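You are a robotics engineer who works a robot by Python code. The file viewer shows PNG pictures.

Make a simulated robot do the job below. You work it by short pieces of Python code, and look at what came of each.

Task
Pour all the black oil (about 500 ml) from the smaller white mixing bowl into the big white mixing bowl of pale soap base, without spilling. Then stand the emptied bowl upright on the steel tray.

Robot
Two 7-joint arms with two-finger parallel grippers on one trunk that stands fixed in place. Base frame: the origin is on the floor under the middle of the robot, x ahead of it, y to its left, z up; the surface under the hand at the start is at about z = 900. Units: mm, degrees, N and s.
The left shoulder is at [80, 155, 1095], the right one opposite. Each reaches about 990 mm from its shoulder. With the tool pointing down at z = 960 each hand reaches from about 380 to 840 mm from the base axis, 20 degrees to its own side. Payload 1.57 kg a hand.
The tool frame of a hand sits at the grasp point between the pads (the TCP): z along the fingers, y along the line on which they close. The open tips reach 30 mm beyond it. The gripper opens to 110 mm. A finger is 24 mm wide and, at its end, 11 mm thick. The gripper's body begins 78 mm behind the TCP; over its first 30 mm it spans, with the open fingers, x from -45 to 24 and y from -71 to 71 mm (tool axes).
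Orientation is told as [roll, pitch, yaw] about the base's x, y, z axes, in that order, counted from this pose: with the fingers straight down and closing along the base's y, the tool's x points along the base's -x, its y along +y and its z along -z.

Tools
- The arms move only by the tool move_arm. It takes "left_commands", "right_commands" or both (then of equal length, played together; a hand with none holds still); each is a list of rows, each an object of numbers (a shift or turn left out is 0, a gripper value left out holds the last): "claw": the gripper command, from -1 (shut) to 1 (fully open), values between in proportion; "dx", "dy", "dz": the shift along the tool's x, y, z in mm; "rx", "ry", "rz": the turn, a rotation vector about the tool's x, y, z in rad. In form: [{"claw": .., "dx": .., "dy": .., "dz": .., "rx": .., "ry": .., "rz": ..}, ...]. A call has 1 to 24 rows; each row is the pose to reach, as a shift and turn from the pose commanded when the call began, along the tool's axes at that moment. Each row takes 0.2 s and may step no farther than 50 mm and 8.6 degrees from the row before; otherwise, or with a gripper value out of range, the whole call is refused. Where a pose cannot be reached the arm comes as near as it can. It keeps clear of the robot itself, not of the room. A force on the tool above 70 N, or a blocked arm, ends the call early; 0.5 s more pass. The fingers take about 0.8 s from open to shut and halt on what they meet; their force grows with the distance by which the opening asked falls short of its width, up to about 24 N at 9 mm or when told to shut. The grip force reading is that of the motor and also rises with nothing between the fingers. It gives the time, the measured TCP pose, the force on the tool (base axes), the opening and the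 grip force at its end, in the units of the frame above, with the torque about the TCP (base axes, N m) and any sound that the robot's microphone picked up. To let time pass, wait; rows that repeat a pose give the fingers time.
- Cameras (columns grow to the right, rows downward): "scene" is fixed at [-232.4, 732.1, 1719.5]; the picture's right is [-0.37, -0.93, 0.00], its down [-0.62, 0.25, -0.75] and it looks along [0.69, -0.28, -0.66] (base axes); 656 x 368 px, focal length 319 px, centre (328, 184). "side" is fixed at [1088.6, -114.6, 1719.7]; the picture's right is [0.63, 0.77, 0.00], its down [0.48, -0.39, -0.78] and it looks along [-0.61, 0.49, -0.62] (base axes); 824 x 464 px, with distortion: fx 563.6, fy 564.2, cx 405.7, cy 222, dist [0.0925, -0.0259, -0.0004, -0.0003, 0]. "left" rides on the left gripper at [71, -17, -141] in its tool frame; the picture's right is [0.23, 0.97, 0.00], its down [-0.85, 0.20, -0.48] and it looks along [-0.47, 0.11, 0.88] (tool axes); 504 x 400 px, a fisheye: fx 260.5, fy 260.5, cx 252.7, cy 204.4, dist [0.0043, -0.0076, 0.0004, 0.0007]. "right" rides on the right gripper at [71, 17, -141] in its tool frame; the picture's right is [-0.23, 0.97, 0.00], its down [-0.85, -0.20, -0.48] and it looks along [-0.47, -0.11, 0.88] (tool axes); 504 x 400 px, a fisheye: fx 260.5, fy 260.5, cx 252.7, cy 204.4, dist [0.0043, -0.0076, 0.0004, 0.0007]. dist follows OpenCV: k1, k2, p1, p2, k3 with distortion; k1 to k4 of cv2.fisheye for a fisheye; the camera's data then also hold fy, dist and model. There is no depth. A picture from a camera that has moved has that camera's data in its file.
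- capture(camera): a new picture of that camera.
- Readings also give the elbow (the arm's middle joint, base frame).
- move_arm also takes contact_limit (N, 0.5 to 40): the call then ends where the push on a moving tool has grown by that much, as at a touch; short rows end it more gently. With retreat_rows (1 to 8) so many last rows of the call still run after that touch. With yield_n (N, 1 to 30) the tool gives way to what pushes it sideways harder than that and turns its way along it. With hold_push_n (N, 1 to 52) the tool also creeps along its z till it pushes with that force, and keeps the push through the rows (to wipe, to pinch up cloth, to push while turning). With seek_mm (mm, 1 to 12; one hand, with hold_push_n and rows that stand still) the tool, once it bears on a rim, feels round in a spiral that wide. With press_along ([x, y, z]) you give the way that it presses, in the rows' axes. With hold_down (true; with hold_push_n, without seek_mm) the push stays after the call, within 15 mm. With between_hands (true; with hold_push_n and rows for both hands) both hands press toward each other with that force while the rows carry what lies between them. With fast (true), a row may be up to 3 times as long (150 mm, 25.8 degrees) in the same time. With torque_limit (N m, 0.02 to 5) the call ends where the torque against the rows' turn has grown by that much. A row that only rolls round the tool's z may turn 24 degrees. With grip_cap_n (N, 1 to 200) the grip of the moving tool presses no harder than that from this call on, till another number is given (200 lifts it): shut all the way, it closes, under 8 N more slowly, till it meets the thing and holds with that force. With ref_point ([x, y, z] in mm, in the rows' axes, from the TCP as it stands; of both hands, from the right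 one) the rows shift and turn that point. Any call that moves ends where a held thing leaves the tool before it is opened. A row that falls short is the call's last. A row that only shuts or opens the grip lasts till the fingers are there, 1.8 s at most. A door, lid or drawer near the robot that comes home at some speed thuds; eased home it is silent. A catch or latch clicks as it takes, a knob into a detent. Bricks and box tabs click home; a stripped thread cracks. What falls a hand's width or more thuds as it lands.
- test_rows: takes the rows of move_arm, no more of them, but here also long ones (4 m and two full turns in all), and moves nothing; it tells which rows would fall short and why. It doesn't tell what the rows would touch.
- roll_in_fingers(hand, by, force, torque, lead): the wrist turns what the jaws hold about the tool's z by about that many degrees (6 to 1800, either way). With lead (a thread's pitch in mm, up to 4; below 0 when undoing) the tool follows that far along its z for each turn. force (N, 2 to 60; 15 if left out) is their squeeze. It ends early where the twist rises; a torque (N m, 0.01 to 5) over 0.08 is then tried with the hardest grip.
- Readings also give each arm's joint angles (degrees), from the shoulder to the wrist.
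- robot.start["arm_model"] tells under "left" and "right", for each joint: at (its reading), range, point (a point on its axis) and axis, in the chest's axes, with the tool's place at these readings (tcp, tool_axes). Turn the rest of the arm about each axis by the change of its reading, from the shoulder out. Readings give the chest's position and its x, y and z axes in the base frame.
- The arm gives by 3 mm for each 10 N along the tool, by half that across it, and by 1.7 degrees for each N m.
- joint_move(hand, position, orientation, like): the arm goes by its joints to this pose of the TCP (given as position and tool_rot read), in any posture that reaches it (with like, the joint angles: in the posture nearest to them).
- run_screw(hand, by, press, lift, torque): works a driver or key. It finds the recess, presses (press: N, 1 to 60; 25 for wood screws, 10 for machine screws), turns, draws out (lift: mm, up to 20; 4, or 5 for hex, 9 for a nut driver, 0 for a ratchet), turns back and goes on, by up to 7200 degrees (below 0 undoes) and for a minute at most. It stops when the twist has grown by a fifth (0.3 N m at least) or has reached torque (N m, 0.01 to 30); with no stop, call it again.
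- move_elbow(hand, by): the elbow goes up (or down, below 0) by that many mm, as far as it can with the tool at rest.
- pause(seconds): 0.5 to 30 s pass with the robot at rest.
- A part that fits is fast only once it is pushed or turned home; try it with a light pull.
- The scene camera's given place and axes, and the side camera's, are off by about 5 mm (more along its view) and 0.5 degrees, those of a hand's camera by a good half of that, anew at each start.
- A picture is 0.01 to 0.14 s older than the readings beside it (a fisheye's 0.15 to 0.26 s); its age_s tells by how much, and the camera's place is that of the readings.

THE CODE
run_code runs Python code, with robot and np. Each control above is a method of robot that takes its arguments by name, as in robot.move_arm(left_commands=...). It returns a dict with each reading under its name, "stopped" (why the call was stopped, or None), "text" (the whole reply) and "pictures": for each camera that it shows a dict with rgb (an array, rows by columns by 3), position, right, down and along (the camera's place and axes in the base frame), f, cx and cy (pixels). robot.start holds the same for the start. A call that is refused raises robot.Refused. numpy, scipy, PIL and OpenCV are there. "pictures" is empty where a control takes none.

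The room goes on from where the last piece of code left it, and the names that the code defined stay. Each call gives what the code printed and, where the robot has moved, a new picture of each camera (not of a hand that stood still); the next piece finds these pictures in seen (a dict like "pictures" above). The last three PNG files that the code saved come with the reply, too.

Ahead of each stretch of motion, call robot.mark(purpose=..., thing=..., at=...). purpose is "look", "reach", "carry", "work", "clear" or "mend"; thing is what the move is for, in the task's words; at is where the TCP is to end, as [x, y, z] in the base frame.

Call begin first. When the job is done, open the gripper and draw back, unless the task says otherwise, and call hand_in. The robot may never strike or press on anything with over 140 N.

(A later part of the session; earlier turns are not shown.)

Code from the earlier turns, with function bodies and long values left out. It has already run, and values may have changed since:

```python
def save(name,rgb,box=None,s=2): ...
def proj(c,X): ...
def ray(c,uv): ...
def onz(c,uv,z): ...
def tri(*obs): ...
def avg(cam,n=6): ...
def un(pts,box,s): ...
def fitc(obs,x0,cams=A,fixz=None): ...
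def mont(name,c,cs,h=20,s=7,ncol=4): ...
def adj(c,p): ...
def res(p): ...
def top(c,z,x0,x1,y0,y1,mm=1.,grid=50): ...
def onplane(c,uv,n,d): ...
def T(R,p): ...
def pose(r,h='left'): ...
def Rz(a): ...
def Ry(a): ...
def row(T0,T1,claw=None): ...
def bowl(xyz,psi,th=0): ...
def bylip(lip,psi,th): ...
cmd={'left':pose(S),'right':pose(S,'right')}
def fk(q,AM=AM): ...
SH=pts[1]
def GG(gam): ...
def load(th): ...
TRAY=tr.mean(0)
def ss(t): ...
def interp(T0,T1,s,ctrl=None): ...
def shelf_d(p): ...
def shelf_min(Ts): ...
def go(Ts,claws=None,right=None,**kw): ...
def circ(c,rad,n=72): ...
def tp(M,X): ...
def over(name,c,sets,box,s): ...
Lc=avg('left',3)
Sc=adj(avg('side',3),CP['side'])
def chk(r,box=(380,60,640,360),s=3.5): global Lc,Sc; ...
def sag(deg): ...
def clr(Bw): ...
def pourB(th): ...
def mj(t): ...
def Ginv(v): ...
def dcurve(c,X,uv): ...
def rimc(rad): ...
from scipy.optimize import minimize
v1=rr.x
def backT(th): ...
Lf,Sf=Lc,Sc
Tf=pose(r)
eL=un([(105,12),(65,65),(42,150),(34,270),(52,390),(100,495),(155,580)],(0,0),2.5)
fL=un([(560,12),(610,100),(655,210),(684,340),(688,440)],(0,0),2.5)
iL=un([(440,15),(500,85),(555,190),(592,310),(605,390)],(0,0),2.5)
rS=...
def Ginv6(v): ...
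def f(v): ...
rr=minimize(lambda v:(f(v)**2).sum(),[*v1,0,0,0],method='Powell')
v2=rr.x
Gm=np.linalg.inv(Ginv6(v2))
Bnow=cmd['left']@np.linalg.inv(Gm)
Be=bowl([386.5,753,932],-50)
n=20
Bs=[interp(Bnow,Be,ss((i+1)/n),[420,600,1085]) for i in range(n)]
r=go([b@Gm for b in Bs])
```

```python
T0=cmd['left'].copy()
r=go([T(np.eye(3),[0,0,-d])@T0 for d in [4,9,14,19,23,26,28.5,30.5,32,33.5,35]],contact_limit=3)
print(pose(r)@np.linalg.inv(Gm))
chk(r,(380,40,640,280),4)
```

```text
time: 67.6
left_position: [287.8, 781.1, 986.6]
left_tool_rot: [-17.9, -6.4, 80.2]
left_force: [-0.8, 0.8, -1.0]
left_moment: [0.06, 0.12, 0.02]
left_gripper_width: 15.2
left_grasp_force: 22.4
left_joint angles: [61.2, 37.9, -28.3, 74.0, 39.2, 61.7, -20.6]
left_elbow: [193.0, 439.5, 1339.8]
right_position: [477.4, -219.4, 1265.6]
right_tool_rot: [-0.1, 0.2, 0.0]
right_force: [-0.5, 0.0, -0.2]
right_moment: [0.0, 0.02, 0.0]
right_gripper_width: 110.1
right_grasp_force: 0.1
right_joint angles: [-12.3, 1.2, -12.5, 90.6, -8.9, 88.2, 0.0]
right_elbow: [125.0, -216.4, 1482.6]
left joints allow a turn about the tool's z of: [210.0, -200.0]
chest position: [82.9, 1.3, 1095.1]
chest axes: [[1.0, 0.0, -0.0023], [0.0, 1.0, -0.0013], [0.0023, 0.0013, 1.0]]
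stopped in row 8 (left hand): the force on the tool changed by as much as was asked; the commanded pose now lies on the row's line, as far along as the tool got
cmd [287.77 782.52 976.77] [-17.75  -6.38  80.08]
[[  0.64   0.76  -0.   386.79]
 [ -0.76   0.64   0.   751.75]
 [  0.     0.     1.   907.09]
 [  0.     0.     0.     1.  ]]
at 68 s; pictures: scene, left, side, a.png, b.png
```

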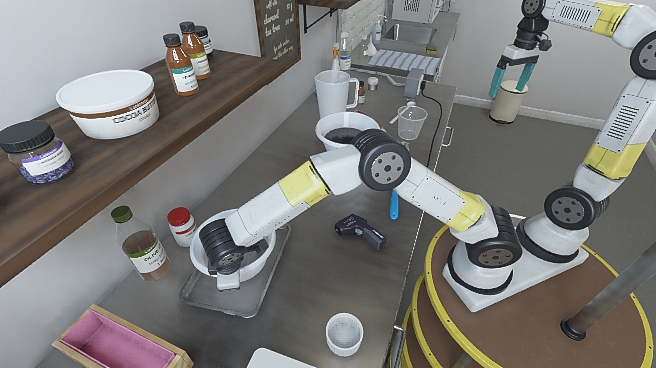

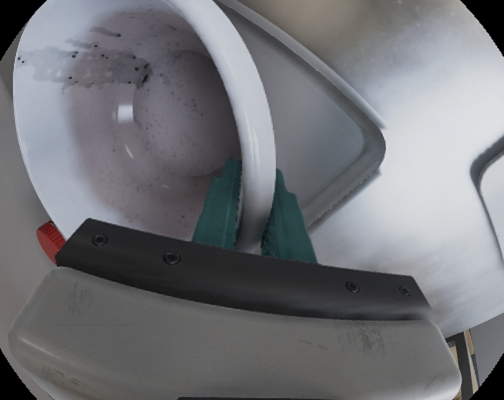

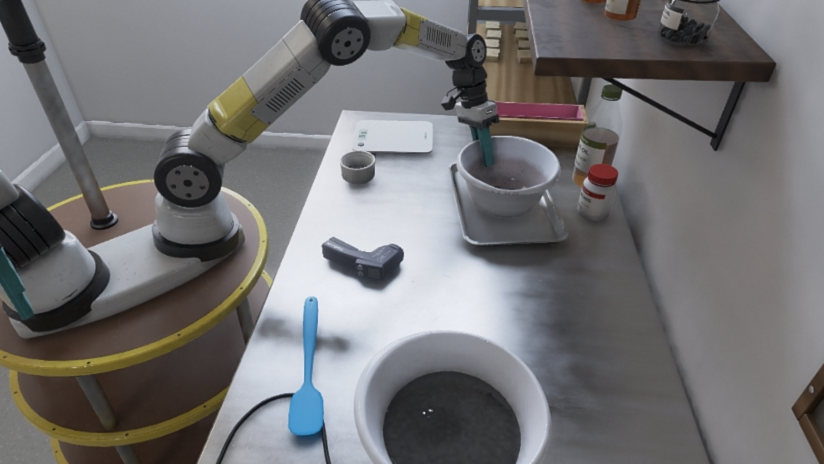

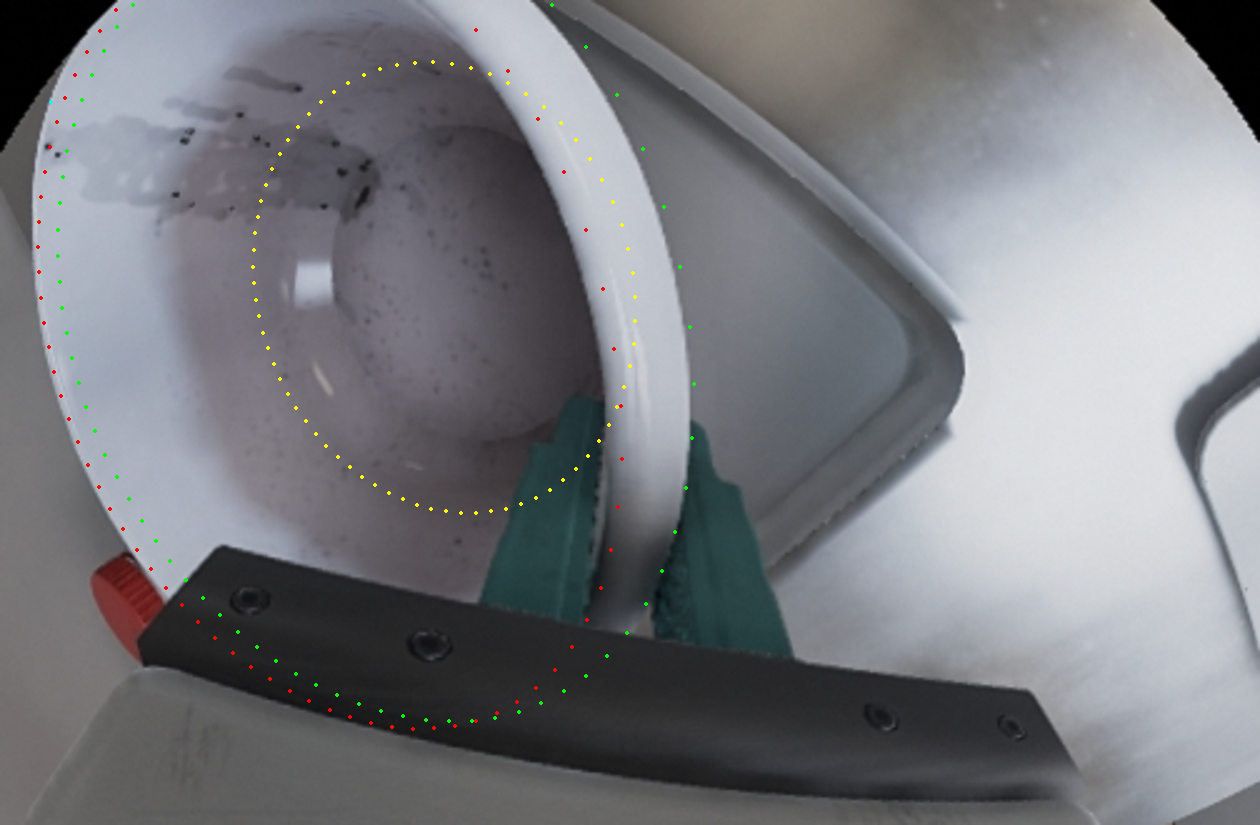

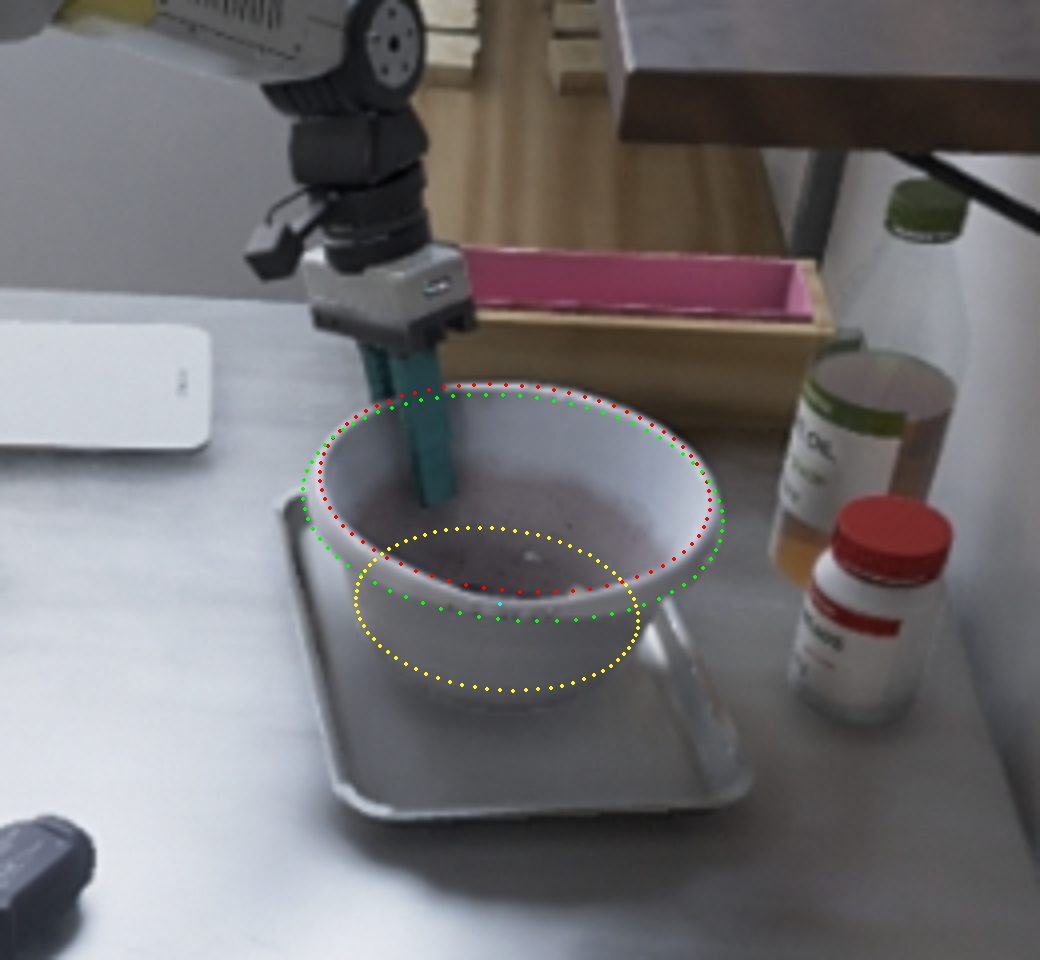

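```python
T0=cmd['left'].copy(); T1=T(np.eye(3),[0,0,-1.5])@T0
Tend=T(T0[:3,:3],[215,670,1170])
robot.mark(purpose='clear',thing='emptied bowl',at=Tend[:3,3].tolist())
r=go([T1]*4,[-.8,-.55,-.25,.1])
assert r['left_gripper_width']>50
n=12; sv=[ss((i+1)/n) for i in range(n)]
P0=T1[:3,3]; P1=P0-130*T1[:3,2]; P2=P0-185*T1[:3,2]; P3=Tend[:3,3]
Ts=[T(T1[:3,:3],(1-s)**3*P0+3*s*(1-s)**2*P1+3*s*s*(1-s)*P2+s**3*P3) for s in sv]
print(shelf_min(Ts)); assert shelf_min(Ts)>95
r=go(Ts,[.1+.9*ss((i-3)/7) for i in range(n)])
F={k:avg(k,3) for k in ['scene','side']}
save('a.png',F['scene']['rgb'],(100,60,460,368),3.3)
save('b.png',F['side']['rgb'],(270,70,700,464),2.8)
```

```text
time: 69.3
left_position: [285.1, 781.9, 985.6]
left_tool_rot: [-17.8, -6.3, 80.2]
left_force: [0.6, 0.1, 0.5]
left_mean force: [0.34, 0.04, 0.05]
left_moment: [-0.03, 0.0, 0.02]
left_gripper_width: 60.9
left_grasp_force: 0.0
left_joint angles: [61.2, 37.9, -28.3, 74.2, 39.2, 61.6, -20.5]
left_elbow: [193.0, 439.5, 1339.8]
right_position: [477.3, -219.5, 1265.6]
right_tool_rot: [-0.1, 0.2, 0.0]
right_force: [-0.2, 0.1, -0.7]
right_mean force: [0.27, 0.15, 0.13]
right_moment: [-0.01, -0.01, 0.02]
right_gripper_width: 110.1
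right_grasp_force: 0.1
right_joint angles: [-12.3, 1.2, -12.5, 90.6, -8.9, 88.2, 0.0]
right_elbow: [125.0, -216.4, 1482.6]
left joints allow a turn about the tool's z of: [210.0, -200.0]
chest position: [82.8, 1.2, 1095.1]
chest axes: [[1.0, 0.0, -0.0022], [0.0, 1.0, -0.0013], [0.0022, 0.0013, 1.0]]
cmd [287.8 781.1 985.1] [-17.9  -6.4  80.2]
141.32667136368156
time: 72.5
left_position: [213.9, 671.2, 1169.8]
left_tool_rot: [-17.4, -6.5, 80.2]
left_force: [-0.5, 0.1, -0.3]
left_moment: [0.0, 0.01, -0.01]
left_gripper_width: 109.9
left_grasp_force: 0.0
left_joint angles: [55.4, 10.4, -32.8, 87.2, 24.7, 71.9, -14.7]
left_elbow: [121.6, 309.9, 1455.9]
right_position: [477.3, -219.7, 1265.5]
right_tool_rot: [-0.1, 0.2, 0.0]
right_force: [0.6, 0.2, -0.5]
right_moment: [0.02, 0.03, 0.02]
right_gripper_width: 110.1
right_grasp_force: 0.0
right_joint angles: [-12.3, 1.2, -12.5, 90.5, -8.9, 88.2, 0.1]
right_elbow: [128.7, -218.2, 1481.9]
left joints allow a turn about the tool's z of: [160.0, -210.0]
chest position: [82.5, 1.2, 1094.7]
chest axes: [[1.0, 0.0, -0.0019], [0.0, 1.0, -0.0008], [0.0019, 0.0008, 1.0]]
cmd [ 215.  670. 1170.] [-17.9  -6.4  80.2]
at 73 s; pictures: scene, left, side, a.png, b.png
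```

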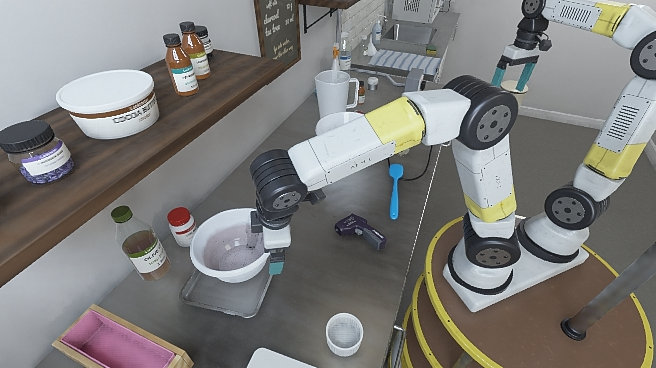

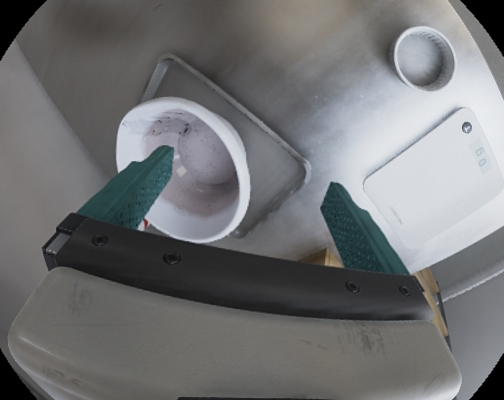

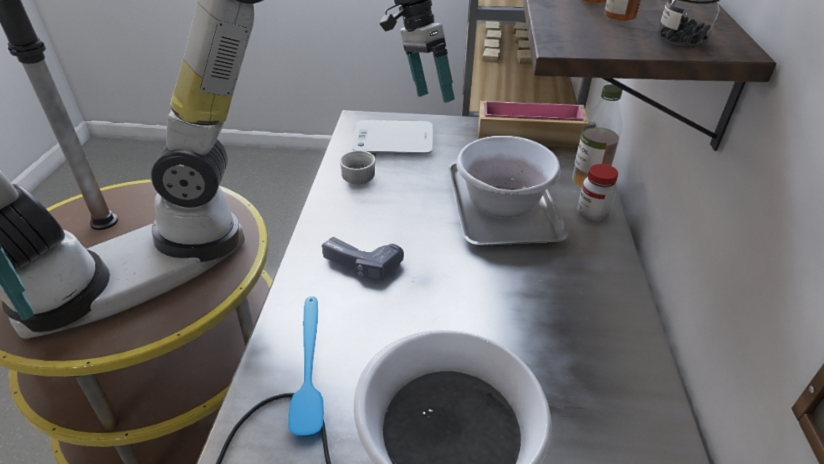

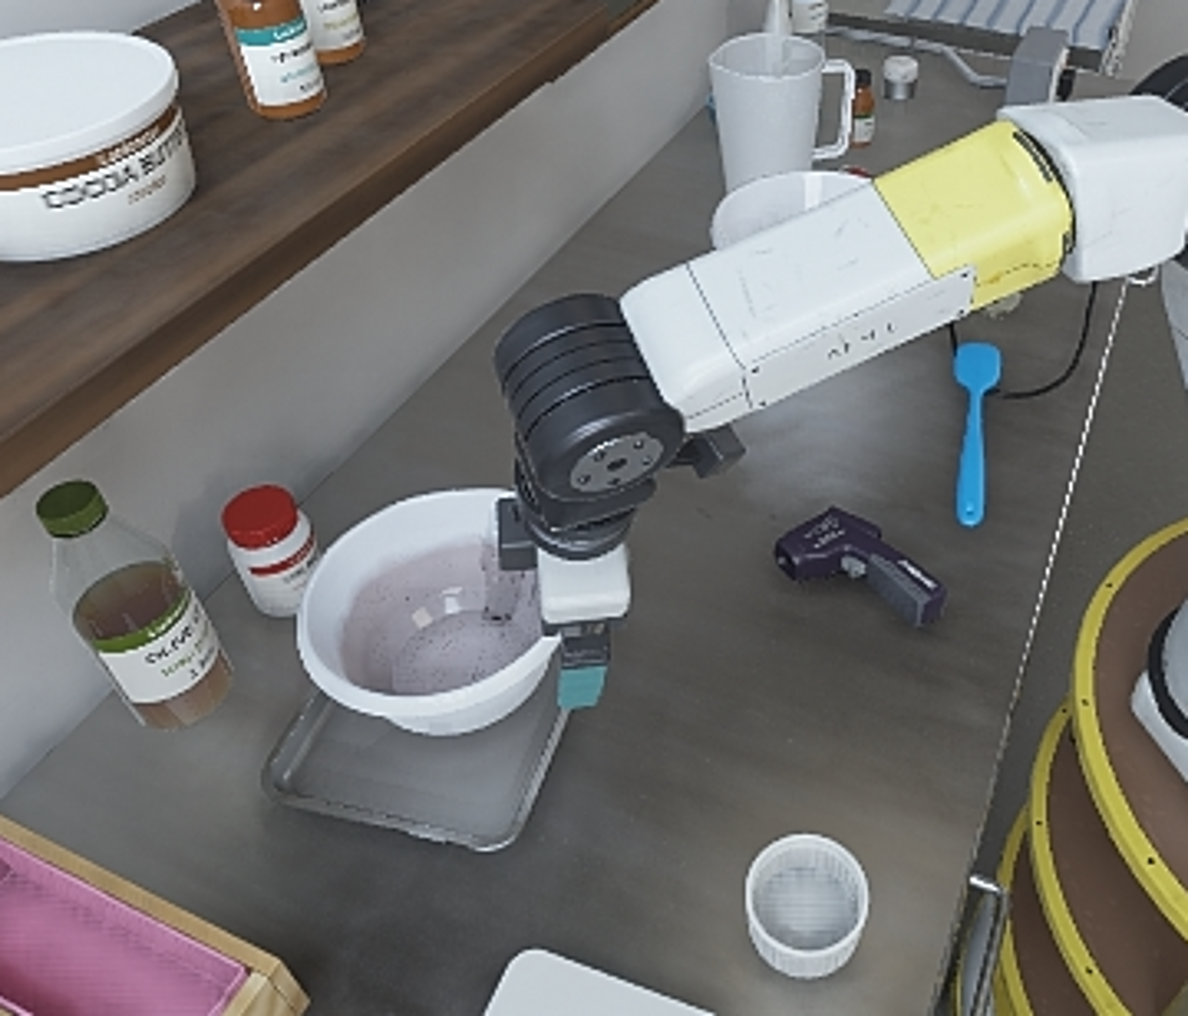

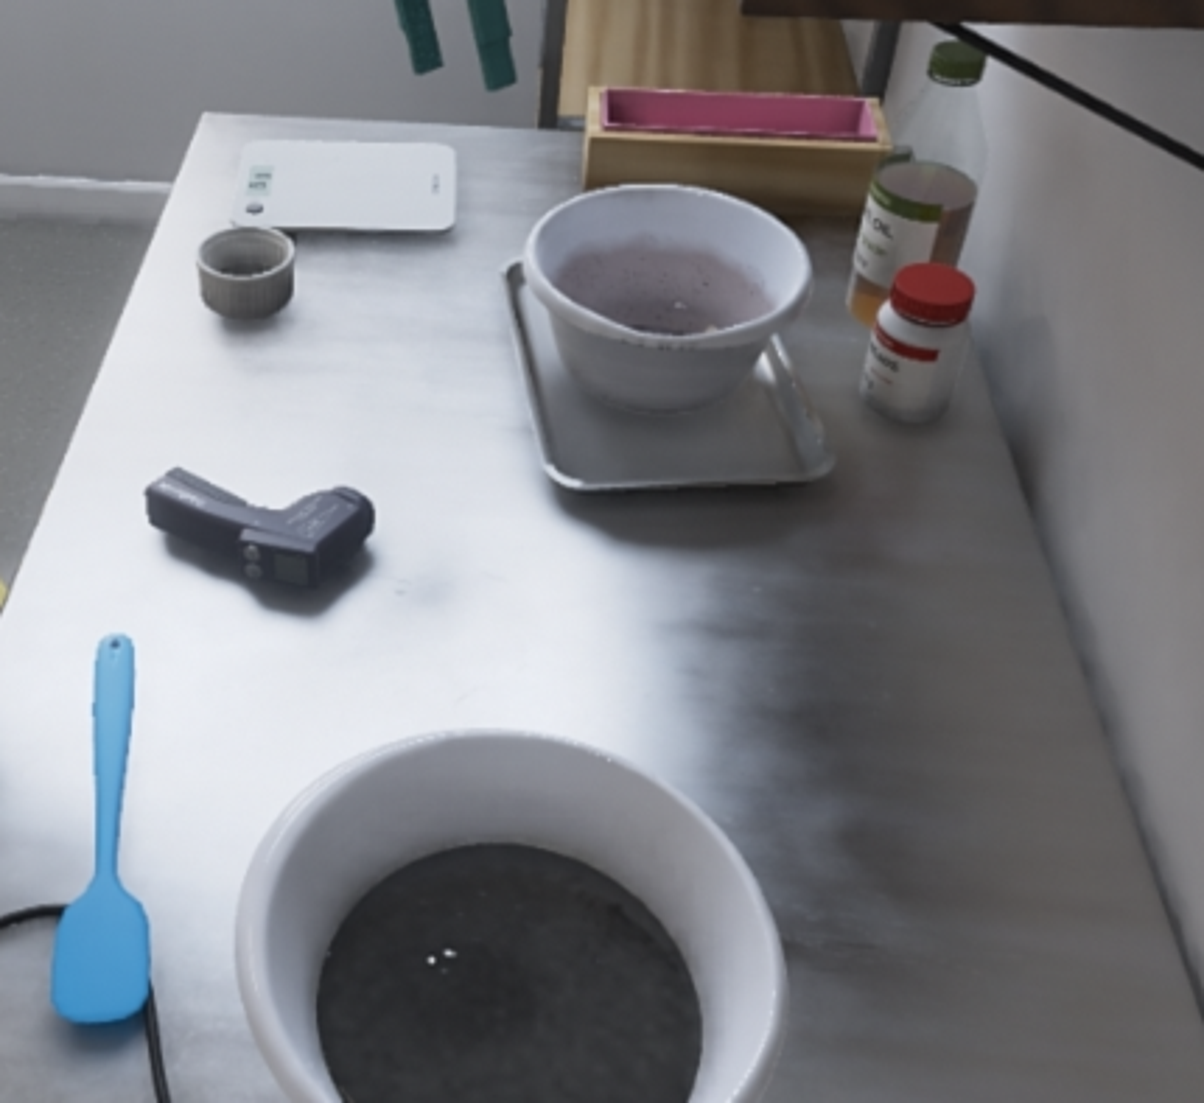

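Request:
hand_in()

```text
Handed in.
```

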